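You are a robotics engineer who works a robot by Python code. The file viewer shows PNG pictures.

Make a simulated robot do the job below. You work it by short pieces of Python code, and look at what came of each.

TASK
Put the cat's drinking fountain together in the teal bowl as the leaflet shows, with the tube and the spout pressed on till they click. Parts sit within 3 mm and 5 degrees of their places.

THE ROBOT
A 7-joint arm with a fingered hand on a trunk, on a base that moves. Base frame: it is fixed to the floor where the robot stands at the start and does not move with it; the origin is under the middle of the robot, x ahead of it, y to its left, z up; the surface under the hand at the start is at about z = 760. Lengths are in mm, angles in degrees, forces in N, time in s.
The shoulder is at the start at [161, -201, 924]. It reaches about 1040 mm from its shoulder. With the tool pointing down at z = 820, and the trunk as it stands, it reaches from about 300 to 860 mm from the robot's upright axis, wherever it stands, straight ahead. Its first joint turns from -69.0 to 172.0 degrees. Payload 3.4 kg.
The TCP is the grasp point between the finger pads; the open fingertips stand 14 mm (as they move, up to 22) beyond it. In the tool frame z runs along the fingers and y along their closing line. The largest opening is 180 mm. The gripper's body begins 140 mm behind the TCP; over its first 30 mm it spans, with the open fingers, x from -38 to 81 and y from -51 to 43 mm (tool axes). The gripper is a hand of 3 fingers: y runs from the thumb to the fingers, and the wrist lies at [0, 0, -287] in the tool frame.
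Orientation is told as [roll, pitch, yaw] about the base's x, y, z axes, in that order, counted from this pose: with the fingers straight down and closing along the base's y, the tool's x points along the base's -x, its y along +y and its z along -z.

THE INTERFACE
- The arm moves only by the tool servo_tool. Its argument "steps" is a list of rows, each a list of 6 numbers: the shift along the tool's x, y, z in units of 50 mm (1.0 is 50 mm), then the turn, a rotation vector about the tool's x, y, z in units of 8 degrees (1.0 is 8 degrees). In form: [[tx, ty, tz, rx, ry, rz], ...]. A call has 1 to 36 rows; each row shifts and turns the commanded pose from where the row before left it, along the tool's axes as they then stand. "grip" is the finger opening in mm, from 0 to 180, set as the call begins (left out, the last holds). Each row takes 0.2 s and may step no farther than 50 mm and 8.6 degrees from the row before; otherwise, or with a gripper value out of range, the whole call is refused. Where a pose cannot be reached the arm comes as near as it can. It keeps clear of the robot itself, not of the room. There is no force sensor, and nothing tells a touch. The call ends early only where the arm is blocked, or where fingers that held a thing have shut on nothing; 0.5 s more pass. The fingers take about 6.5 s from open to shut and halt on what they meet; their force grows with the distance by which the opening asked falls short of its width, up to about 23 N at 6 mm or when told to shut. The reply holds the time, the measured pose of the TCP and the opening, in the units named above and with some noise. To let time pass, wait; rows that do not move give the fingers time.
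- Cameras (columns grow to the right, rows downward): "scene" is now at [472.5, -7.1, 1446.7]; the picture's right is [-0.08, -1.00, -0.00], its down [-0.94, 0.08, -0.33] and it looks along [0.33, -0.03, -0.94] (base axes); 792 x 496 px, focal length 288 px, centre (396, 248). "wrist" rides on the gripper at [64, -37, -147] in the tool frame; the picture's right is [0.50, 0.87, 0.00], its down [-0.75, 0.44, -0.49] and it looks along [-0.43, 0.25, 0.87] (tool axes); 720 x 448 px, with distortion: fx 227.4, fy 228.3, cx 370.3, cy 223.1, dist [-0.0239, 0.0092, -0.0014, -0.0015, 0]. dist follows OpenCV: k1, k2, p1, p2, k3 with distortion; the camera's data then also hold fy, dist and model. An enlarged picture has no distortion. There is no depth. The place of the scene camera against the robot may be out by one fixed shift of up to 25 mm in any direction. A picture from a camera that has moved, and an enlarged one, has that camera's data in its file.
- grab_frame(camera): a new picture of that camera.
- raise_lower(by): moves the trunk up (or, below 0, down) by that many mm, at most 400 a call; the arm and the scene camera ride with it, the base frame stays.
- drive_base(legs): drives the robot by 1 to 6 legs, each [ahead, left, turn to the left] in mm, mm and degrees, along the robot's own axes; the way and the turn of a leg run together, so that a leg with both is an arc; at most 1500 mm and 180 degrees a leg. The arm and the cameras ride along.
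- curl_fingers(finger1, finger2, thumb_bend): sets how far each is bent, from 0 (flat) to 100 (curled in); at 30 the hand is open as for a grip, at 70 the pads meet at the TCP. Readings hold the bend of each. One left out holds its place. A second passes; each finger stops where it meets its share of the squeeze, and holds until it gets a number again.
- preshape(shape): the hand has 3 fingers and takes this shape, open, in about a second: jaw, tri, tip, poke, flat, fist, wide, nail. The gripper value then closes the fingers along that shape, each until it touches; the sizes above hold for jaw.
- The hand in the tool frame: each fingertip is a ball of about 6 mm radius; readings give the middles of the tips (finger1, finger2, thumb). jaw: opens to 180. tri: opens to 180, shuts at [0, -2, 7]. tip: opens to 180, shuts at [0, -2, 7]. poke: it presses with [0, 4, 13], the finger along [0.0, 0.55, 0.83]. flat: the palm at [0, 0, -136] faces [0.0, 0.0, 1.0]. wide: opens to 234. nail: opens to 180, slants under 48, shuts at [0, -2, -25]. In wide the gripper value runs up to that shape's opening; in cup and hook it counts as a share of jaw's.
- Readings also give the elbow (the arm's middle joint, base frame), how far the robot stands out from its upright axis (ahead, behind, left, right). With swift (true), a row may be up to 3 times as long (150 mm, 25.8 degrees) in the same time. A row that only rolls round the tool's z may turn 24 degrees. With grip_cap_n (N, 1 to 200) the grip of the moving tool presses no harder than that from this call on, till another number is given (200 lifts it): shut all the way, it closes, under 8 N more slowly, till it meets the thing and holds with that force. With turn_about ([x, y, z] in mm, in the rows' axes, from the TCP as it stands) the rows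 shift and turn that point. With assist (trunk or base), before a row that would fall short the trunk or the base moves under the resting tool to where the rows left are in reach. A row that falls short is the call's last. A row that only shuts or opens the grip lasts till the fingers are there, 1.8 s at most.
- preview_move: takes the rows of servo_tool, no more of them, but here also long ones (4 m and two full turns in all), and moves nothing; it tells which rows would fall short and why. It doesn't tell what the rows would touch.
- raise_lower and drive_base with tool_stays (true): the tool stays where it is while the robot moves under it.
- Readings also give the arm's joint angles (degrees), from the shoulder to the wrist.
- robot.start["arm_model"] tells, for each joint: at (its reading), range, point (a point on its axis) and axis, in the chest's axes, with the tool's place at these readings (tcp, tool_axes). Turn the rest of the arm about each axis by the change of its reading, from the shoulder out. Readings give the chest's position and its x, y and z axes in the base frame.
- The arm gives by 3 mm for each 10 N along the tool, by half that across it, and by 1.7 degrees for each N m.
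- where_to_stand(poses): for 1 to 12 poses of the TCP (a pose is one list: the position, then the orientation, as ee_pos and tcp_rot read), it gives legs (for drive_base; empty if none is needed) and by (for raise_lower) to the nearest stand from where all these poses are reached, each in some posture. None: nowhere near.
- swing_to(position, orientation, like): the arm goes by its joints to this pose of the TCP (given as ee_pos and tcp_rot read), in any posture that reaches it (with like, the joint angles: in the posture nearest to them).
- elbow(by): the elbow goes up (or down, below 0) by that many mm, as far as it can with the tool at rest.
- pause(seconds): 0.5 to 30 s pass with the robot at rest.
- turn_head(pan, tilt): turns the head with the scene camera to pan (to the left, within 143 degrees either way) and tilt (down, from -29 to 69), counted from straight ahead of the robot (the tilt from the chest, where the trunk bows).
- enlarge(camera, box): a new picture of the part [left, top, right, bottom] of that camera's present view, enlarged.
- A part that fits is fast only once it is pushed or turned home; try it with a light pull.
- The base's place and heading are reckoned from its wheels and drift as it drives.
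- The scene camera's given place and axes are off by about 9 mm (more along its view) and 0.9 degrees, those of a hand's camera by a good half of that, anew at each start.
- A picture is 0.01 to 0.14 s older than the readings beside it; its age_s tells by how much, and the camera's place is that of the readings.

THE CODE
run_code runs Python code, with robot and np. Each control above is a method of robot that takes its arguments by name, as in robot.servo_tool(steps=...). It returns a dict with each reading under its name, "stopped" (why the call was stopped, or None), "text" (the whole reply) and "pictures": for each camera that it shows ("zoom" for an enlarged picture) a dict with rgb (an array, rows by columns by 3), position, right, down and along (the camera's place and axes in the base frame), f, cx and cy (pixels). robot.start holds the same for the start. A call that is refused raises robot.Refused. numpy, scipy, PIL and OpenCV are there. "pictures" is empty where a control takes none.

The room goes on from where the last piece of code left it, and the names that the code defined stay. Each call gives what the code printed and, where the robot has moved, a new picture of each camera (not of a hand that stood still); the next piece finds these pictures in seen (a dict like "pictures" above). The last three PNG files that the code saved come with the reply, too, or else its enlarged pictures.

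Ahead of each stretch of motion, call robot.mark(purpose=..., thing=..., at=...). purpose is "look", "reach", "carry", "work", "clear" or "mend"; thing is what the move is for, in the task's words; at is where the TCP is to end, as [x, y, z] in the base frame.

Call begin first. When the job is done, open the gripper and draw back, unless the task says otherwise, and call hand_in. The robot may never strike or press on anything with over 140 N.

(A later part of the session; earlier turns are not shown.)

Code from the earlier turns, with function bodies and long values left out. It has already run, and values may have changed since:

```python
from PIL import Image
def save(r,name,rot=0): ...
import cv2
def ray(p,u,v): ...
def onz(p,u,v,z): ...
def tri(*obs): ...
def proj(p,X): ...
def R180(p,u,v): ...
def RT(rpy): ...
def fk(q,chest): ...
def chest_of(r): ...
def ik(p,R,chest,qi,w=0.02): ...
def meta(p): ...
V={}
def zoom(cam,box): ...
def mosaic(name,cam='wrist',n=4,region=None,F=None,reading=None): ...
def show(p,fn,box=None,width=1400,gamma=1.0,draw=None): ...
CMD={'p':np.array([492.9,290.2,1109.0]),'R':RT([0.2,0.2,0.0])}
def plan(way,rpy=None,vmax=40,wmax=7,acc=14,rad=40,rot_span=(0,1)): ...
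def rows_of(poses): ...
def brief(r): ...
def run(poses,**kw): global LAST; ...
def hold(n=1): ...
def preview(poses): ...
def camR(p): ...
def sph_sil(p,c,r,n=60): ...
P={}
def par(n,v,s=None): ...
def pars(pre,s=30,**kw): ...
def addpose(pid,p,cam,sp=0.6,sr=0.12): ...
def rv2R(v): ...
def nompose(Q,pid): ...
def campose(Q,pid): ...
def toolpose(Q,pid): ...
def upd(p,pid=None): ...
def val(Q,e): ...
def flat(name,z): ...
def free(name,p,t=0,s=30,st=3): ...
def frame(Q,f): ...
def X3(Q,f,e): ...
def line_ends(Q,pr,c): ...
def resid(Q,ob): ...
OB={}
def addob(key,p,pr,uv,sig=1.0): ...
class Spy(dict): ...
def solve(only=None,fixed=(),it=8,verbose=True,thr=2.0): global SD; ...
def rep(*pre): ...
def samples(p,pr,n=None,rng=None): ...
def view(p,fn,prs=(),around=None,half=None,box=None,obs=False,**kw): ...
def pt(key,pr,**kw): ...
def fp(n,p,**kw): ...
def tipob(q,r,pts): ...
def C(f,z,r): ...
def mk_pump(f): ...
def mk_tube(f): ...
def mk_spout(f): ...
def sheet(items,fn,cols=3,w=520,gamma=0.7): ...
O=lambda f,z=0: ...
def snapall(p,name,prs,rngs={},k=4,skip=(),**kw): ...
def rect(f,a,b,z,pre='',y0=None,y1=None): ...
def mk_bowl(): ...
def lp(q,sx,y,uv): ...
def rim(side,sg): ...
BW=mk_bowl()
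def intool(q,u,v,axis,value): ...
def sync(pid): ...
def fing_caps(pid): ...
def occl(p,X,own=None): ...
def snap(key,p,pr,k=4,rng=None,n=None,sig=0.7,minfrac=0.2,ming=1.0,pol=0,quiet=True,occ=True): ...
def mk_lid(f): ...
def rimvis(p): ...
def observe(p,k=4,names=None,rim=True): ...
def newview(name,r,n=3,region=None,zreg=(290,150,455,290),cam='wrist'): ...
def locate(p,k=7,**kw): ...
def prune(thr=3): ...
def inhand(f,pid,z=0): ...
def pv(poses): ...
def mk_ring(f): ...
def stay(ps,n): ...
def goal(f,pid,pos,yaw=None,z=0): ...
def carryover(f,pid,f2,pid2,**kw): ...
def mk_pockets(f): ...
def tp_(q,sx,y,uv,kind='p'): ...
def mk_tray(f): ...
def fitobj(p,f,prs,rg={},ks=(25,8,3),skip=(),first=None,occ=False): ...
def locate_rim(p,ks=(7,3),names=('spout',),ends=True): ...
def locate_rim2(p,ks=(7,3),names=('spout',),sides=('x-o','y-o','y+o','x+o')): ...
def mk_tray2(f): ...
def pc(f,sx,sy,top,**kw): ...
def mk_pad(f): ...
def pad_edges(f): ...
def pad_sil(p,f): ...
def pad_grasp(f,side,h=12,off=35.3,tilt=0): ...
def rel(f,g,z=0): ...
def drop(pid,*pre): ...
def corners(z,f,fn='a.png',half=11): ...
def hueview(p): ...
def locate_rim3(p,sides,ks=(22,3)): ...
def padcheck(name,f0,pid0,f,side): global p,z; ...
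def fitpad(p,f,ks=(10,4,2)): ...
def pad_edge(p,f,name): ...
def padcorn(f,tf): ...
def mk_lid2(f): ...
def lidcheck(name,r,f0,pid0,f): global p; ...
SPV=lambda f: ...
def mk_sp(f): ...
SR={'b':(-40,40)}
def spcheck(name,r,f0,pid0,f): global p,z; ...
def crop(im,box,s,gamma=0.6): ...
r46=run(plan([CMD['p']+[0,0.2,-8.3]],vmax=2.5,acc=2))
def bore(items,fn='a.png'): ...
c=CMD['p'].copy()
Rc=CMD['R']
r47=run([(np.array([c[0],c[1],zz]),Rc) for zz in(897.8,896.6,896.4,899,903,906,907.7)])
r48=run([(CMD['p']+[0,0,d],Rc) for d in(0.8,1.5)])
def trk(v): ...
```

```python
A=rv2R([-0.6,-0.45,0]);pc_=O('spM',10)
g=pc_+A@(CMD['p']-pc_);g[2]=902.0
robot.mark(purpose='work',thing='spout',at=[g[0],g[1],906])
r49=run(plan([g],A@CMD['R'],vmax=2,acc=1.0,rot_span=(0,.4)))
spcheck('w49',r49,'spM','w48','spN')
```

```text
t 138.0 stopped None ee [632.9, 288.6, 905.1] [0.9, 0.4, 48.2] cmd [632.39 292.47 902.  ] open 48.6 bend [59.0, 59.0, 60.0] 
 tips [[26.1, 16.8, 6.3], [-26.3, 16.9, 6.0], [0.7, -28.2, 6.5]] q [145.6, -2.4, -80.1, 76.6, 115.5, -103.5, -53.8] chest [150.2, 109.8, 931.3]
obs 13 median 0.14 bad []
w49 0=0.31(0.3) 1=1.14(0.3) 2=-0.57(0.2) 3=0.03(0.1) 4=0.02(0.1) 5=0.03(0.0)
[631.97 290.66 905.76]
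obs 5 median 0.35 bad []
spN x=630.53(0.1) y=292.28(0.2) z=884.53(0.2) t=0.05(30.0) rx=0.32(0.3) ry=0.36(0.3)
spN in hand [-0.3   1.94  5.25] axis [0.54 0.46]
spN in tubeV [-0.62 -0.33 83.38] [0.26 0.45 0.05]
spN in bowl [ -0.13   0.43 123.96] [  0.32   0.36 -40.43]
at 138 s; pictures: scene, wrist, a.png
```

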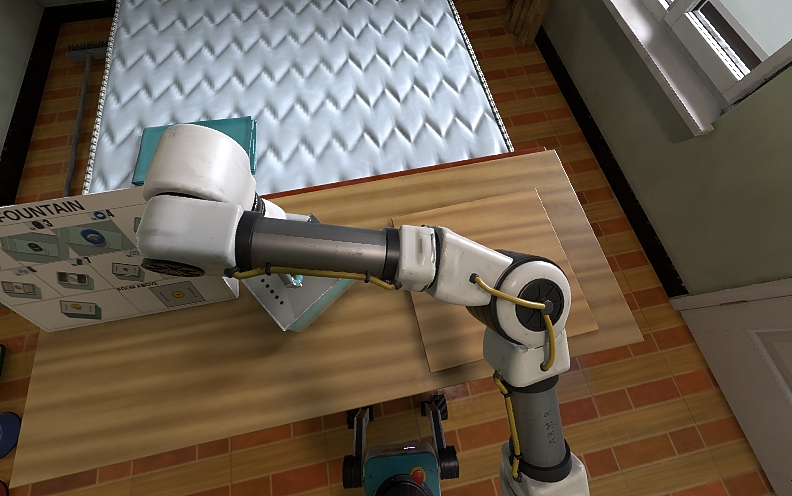

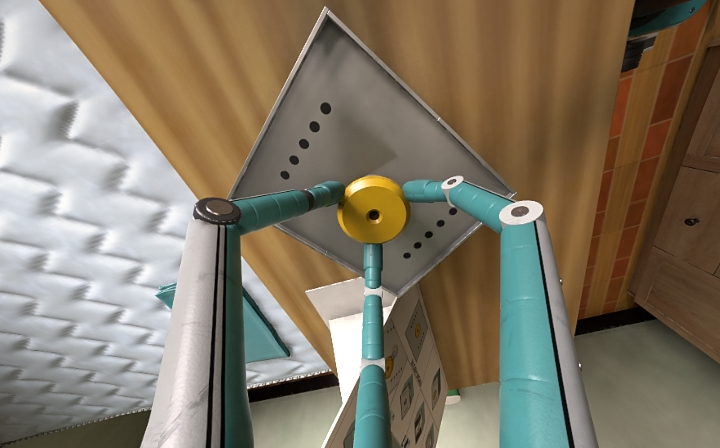

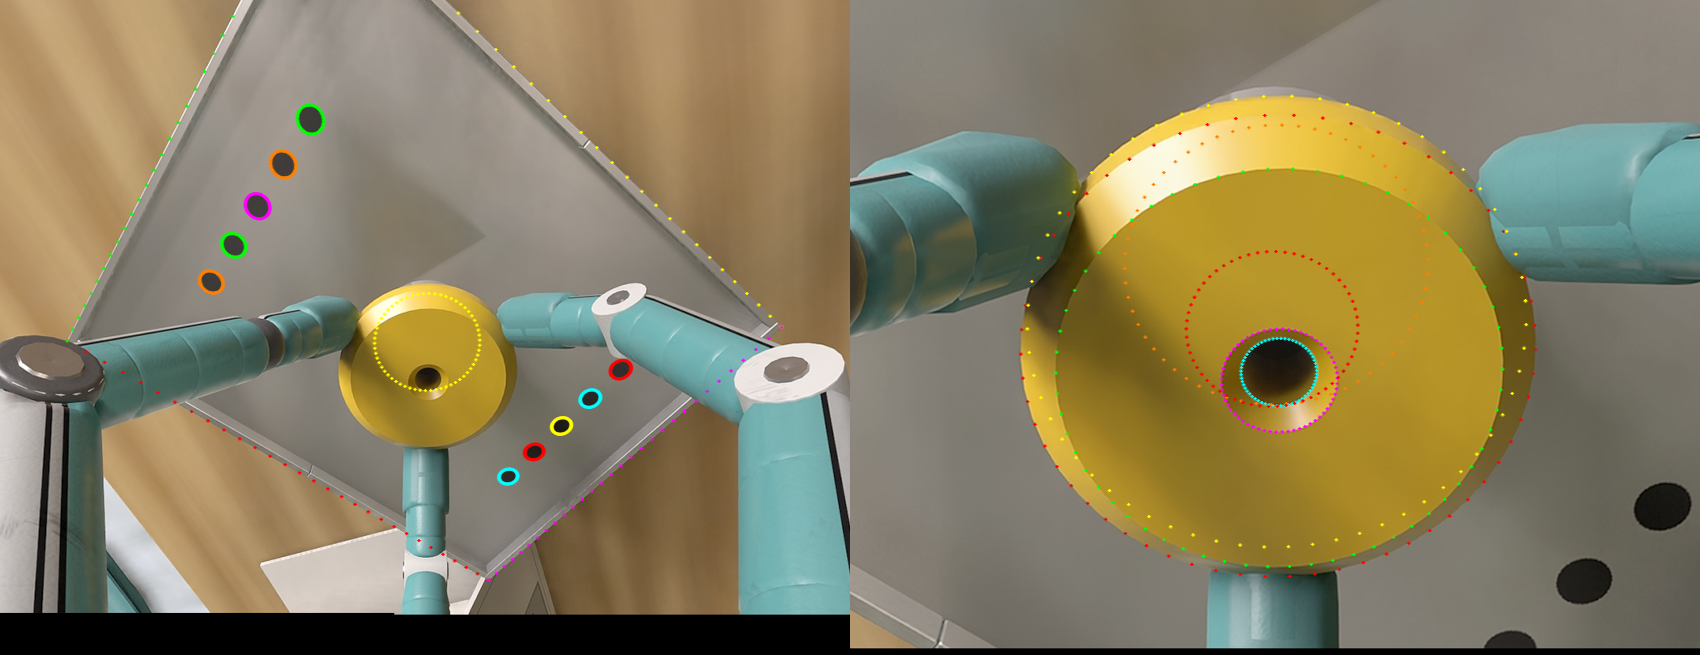

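```python
robot.mark(purpose='clear',thing='spout',at=[540,110,985])
Rc=CMD['R']
r50=run(stay([(CMD['p']+[0,0,3],Rc)],2),grip=72)
spcheck('w50',r50,'spN','w49','spO')
if abs(P['spO.z']-884.6)<0.8:
    ps=plan([CMD['p']+[0,0,65],[540,110,985]],[0,0,30],rad=30,vmax=36,acc=10,rot_span=(.3,1))
    r51=run(ps,grip=130)
    s=newview('s51',r51,6,region=(232,205,370,335),zreg=None,cam='scene')
    p=newview('w51',r51,zreg=None)
    free('lidE',O('lidF'),t=P['lidF.t'],st=1,s=2);free('spE',O('spO'),st=2,s=2)
    for k in(6,3,2):
        for v in(s,p):
            snap('bowl.bx-',upd(v),BW['bx-'],k=k)
            snapall(v,'lidF',{n:pr for n,pr in mk_lid2('lidF').items() if n[0]=='d'},k=k)
        solve(only=['s51.','w51.'],verbose=False)
    for k in(3,2):
        for v in(s,p): snapall(v,'spE',{n:pr for n,pr in mk_sp('spE').items() if n in'th'},k=k)
        solve(only=['spE.'])
    rel('spE','bowl');rep('w51','s51')
    print([(k,round(float(np.median(resid(P,o))*o['f']),1)) for k,o in OB.items() if k[1]=='bowl.bx-' and k[0] in('s51','w51')])
    sheet([(s,[],O('bowl',90),120),(p,[],O('bowl',90),140)],'a.png',cols=2,w=850,gamma=0.85)
```

```text
t 139.2 stopped None ee [632.7, 288.0, 905.7] [0.7, 0.3, 48.3] cmd [632.39 292.47 905.  ] open 72.2 bend [54.0, 54.0, 54.0] 
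 tips [[36.2, 20.8, 7.3], [-36.8, 20.5, 7.7], [-0.1, -41.7, 6.8]] q [145.7, -2.1, -80.1, 77.3, 115.3, -103.3, -53.5] chest [150.7, 109.5, 930.4]
obs 14 median 0.13 bad []
w50 0=0.40(0.3) 1=1.17(0.3) 2=-0.40(0.2) 3=0.08(0.1) 4=0.09(0.1) 5=0.00(0.0)
[632.36 289.41 905.07]
Traceback (most recent call last):
  File "code92", line 5, in <module>
    spcheck('w50',r50,'spN','w49','spO')
    ~~~~~~~^^^^^^^^^^^^^^^^^^^^^^^^^^^^^
  File "code83", line 23, in spcheck
    fitobj(z,f,mk_sp(f),SR,ks=(10,4,2));inhand(f,name,16);rel(f,'tubeV');rel(f,'bowl')
    ~~~~~~^^^^^^^^^^^^^^^^^^^^^^^^^^^^^
  File "code44", line 10, in fitobj
    snapall(p,f,prs if (i or not first) else {n:prs[n] for n in first},rg,k=k,skip=skip,occ=occ);solve(only=[f+'.'],verbose=i==len(ks)-1)
                                                                                                 ~~~~~^^^^^^^^^^^^^^^^^^^^^^^^^^^^^^^^^^^
  File "code17", line 97, in solve
    if i>3 and np.abs(d).max()<0.01: break
               ~~~~~~~~~~~~~^^
ValueError: zero-size array to reduction operation maximum which has no identity
at 139 s; pictures: scene, wrist, 934_zoom.png, 935_zoom.png, 936_zoom.png
```

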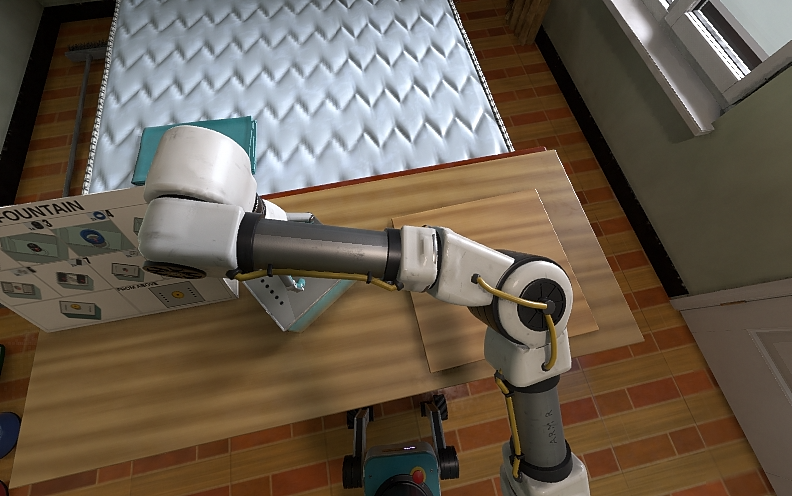

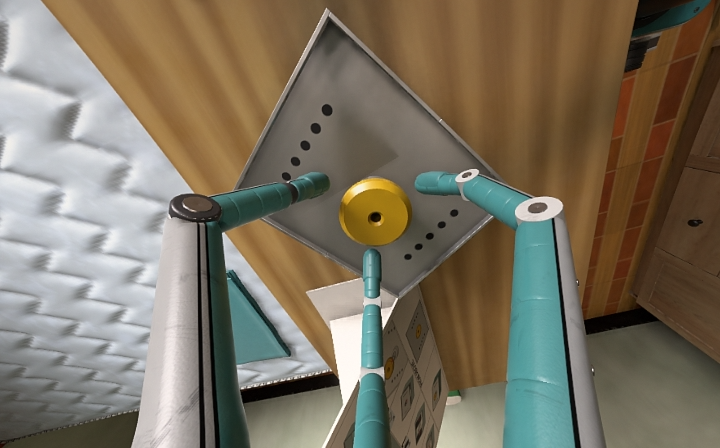

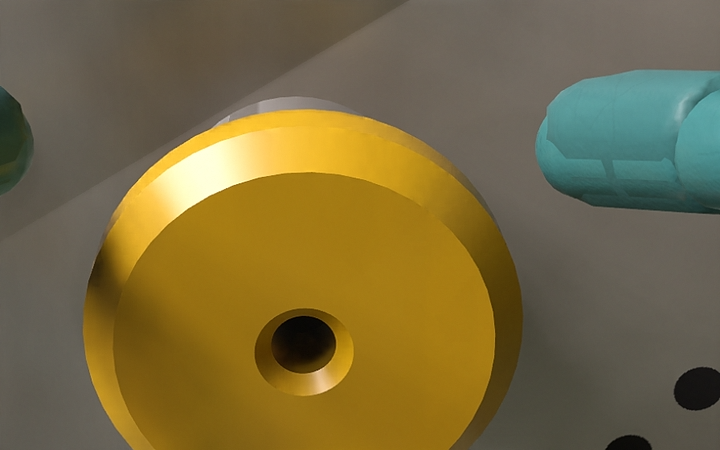

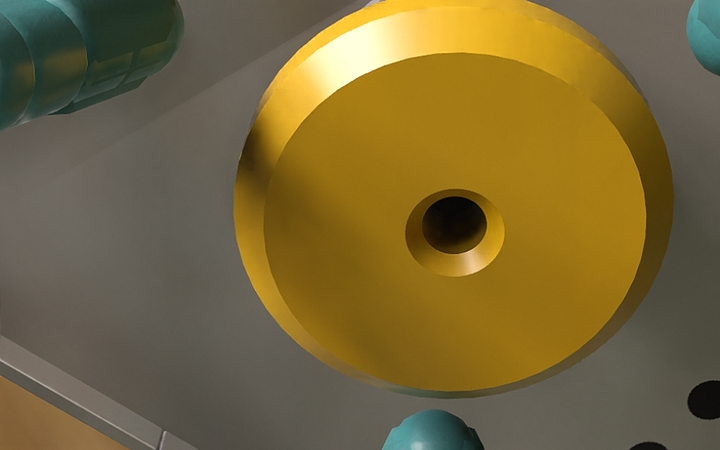

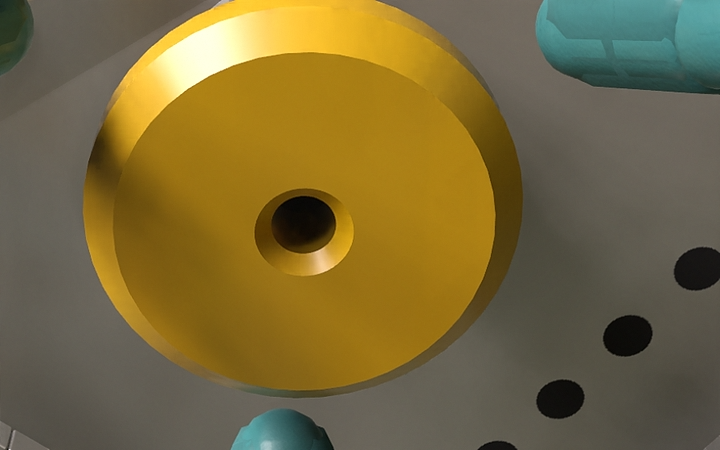

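```python
free('spO',O('spN'));fitobj(V['w50z'],'spO',mk_sp('spO'),SR,ks=(10,4,2));rel('spO','bowl')
if abs(P['spO.z']-884.6)<0.8:
    ps=plan([CMD['p']+[0,0,65],[540,110,985]],rad=30,vmax=36,acc=10)
    r51=run(ps,grip=130)
    s=newview('s51',r51,6,region=(232,205,370,335),zreg=None,cam='scene')
    p=newview('w51',r51,zreg=None)
    for k in(7,3,2):
        for v in(s,p):
            snap('bowl.bx-',upd(v),BW['bx-'],k=k)
            snapall(v,'lidF',{n:pr for n,pr in mk_lid2('lidF').items() if n[0]=='d'},k=k)
        solve(only=['s51.','w51.'],verbose=False)
    rep('w51','s51')
    print([(k,round(float(np.median(resid(P,o))*o['f']),1)) for k,o in OB.items() if k[1]=='bowl.bx-' and k[0] in('s51','w51')])
    sheet([(s,[C('spO','Sp.ht','Sp.rt')],O('bowl',90),120),(p,[C('spO','Sp.ht','Sp.rt')],O('bowl',90),140)],'a.png',cols=2,w=850,gamma=0.85)
```

```text
obs 5 median 0.35 bad []
spO x=630.11(0.1) y=292.66(0.2) z=884.49(0.2) t=0.00(30.0) rx=0.11(0.3) ry=0.02(0.3)
spO in bowl [ -0.21   0.98 123.91] [  0.11   0.02 -40.48]
t 141.9 stopped None ee [537.9, 105.5, 984.4] [0.7, 0.2, 48.3] cmd [540. 110. 985.] open 127.6 bend [41.0, 41.0, 42.0] 
 tips [[61.3, 34.5, 7.0], [-61.3, 35.3, 6.2], [-0.4, -70.5, 7.4]] q [153.2, 24.7, -72.3, 104.2, 131.1, -109.4, -46.2] chest [150.6, 108.5, 932.6]
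w51 0=-0.45(0.5) 1=0.79(0.4) 2=0.56(0.4) 3=0.22(0.1) 4=0.07(0.1) 5=0.10(0.1)
s51 0=0.03(0.5) 1=0.20(0.5) 2=-0.04(0.4) 3=0.05(0.0) 4=0.01(0.0) 5=0.03(0.0)
[(('s51', 'bowl.bx-'), 0.2), (('w51', 'bowl.bx-'), 0.3)]
at 142 s; pictures: scene, wrist, a.png
```

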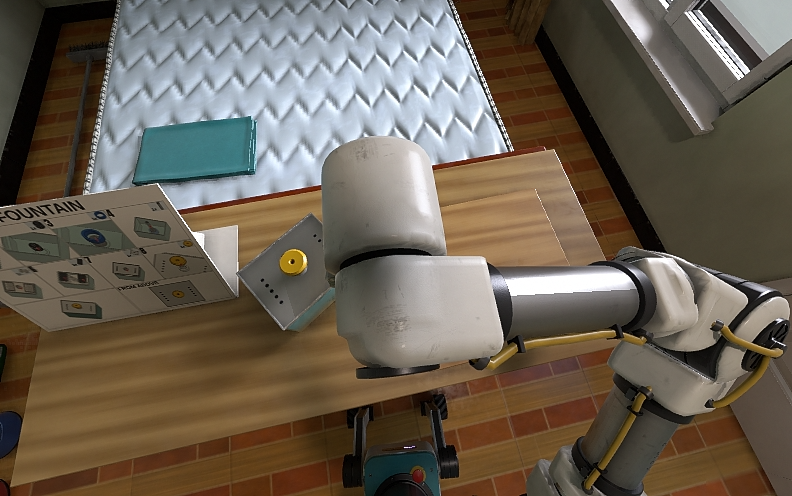

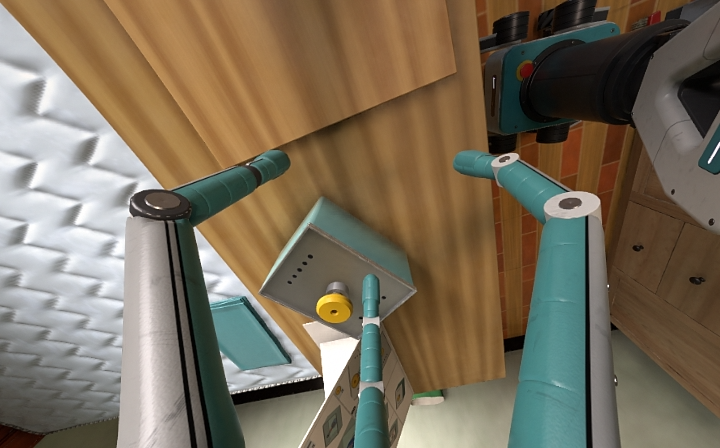

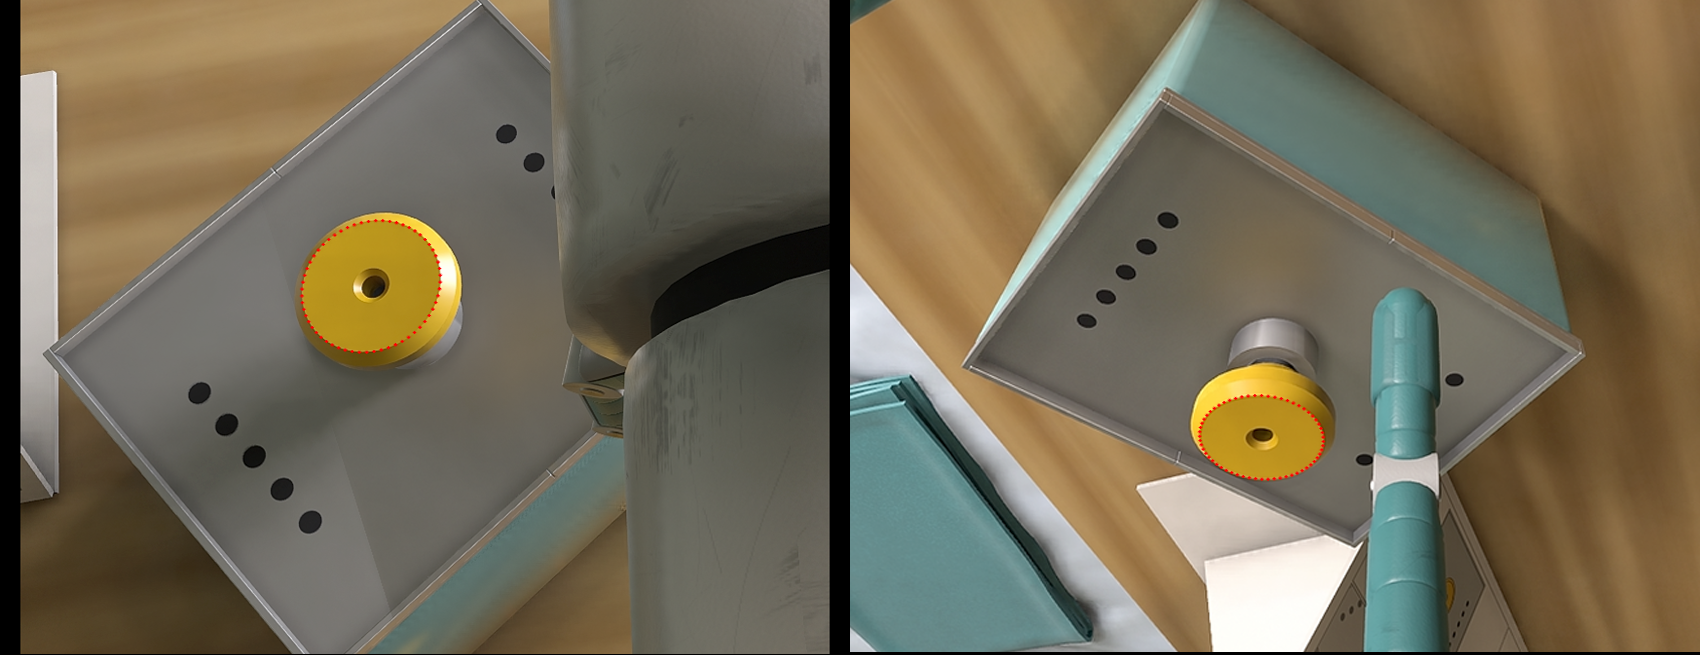

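Request:
hand_in()

```text
Handed in.
```

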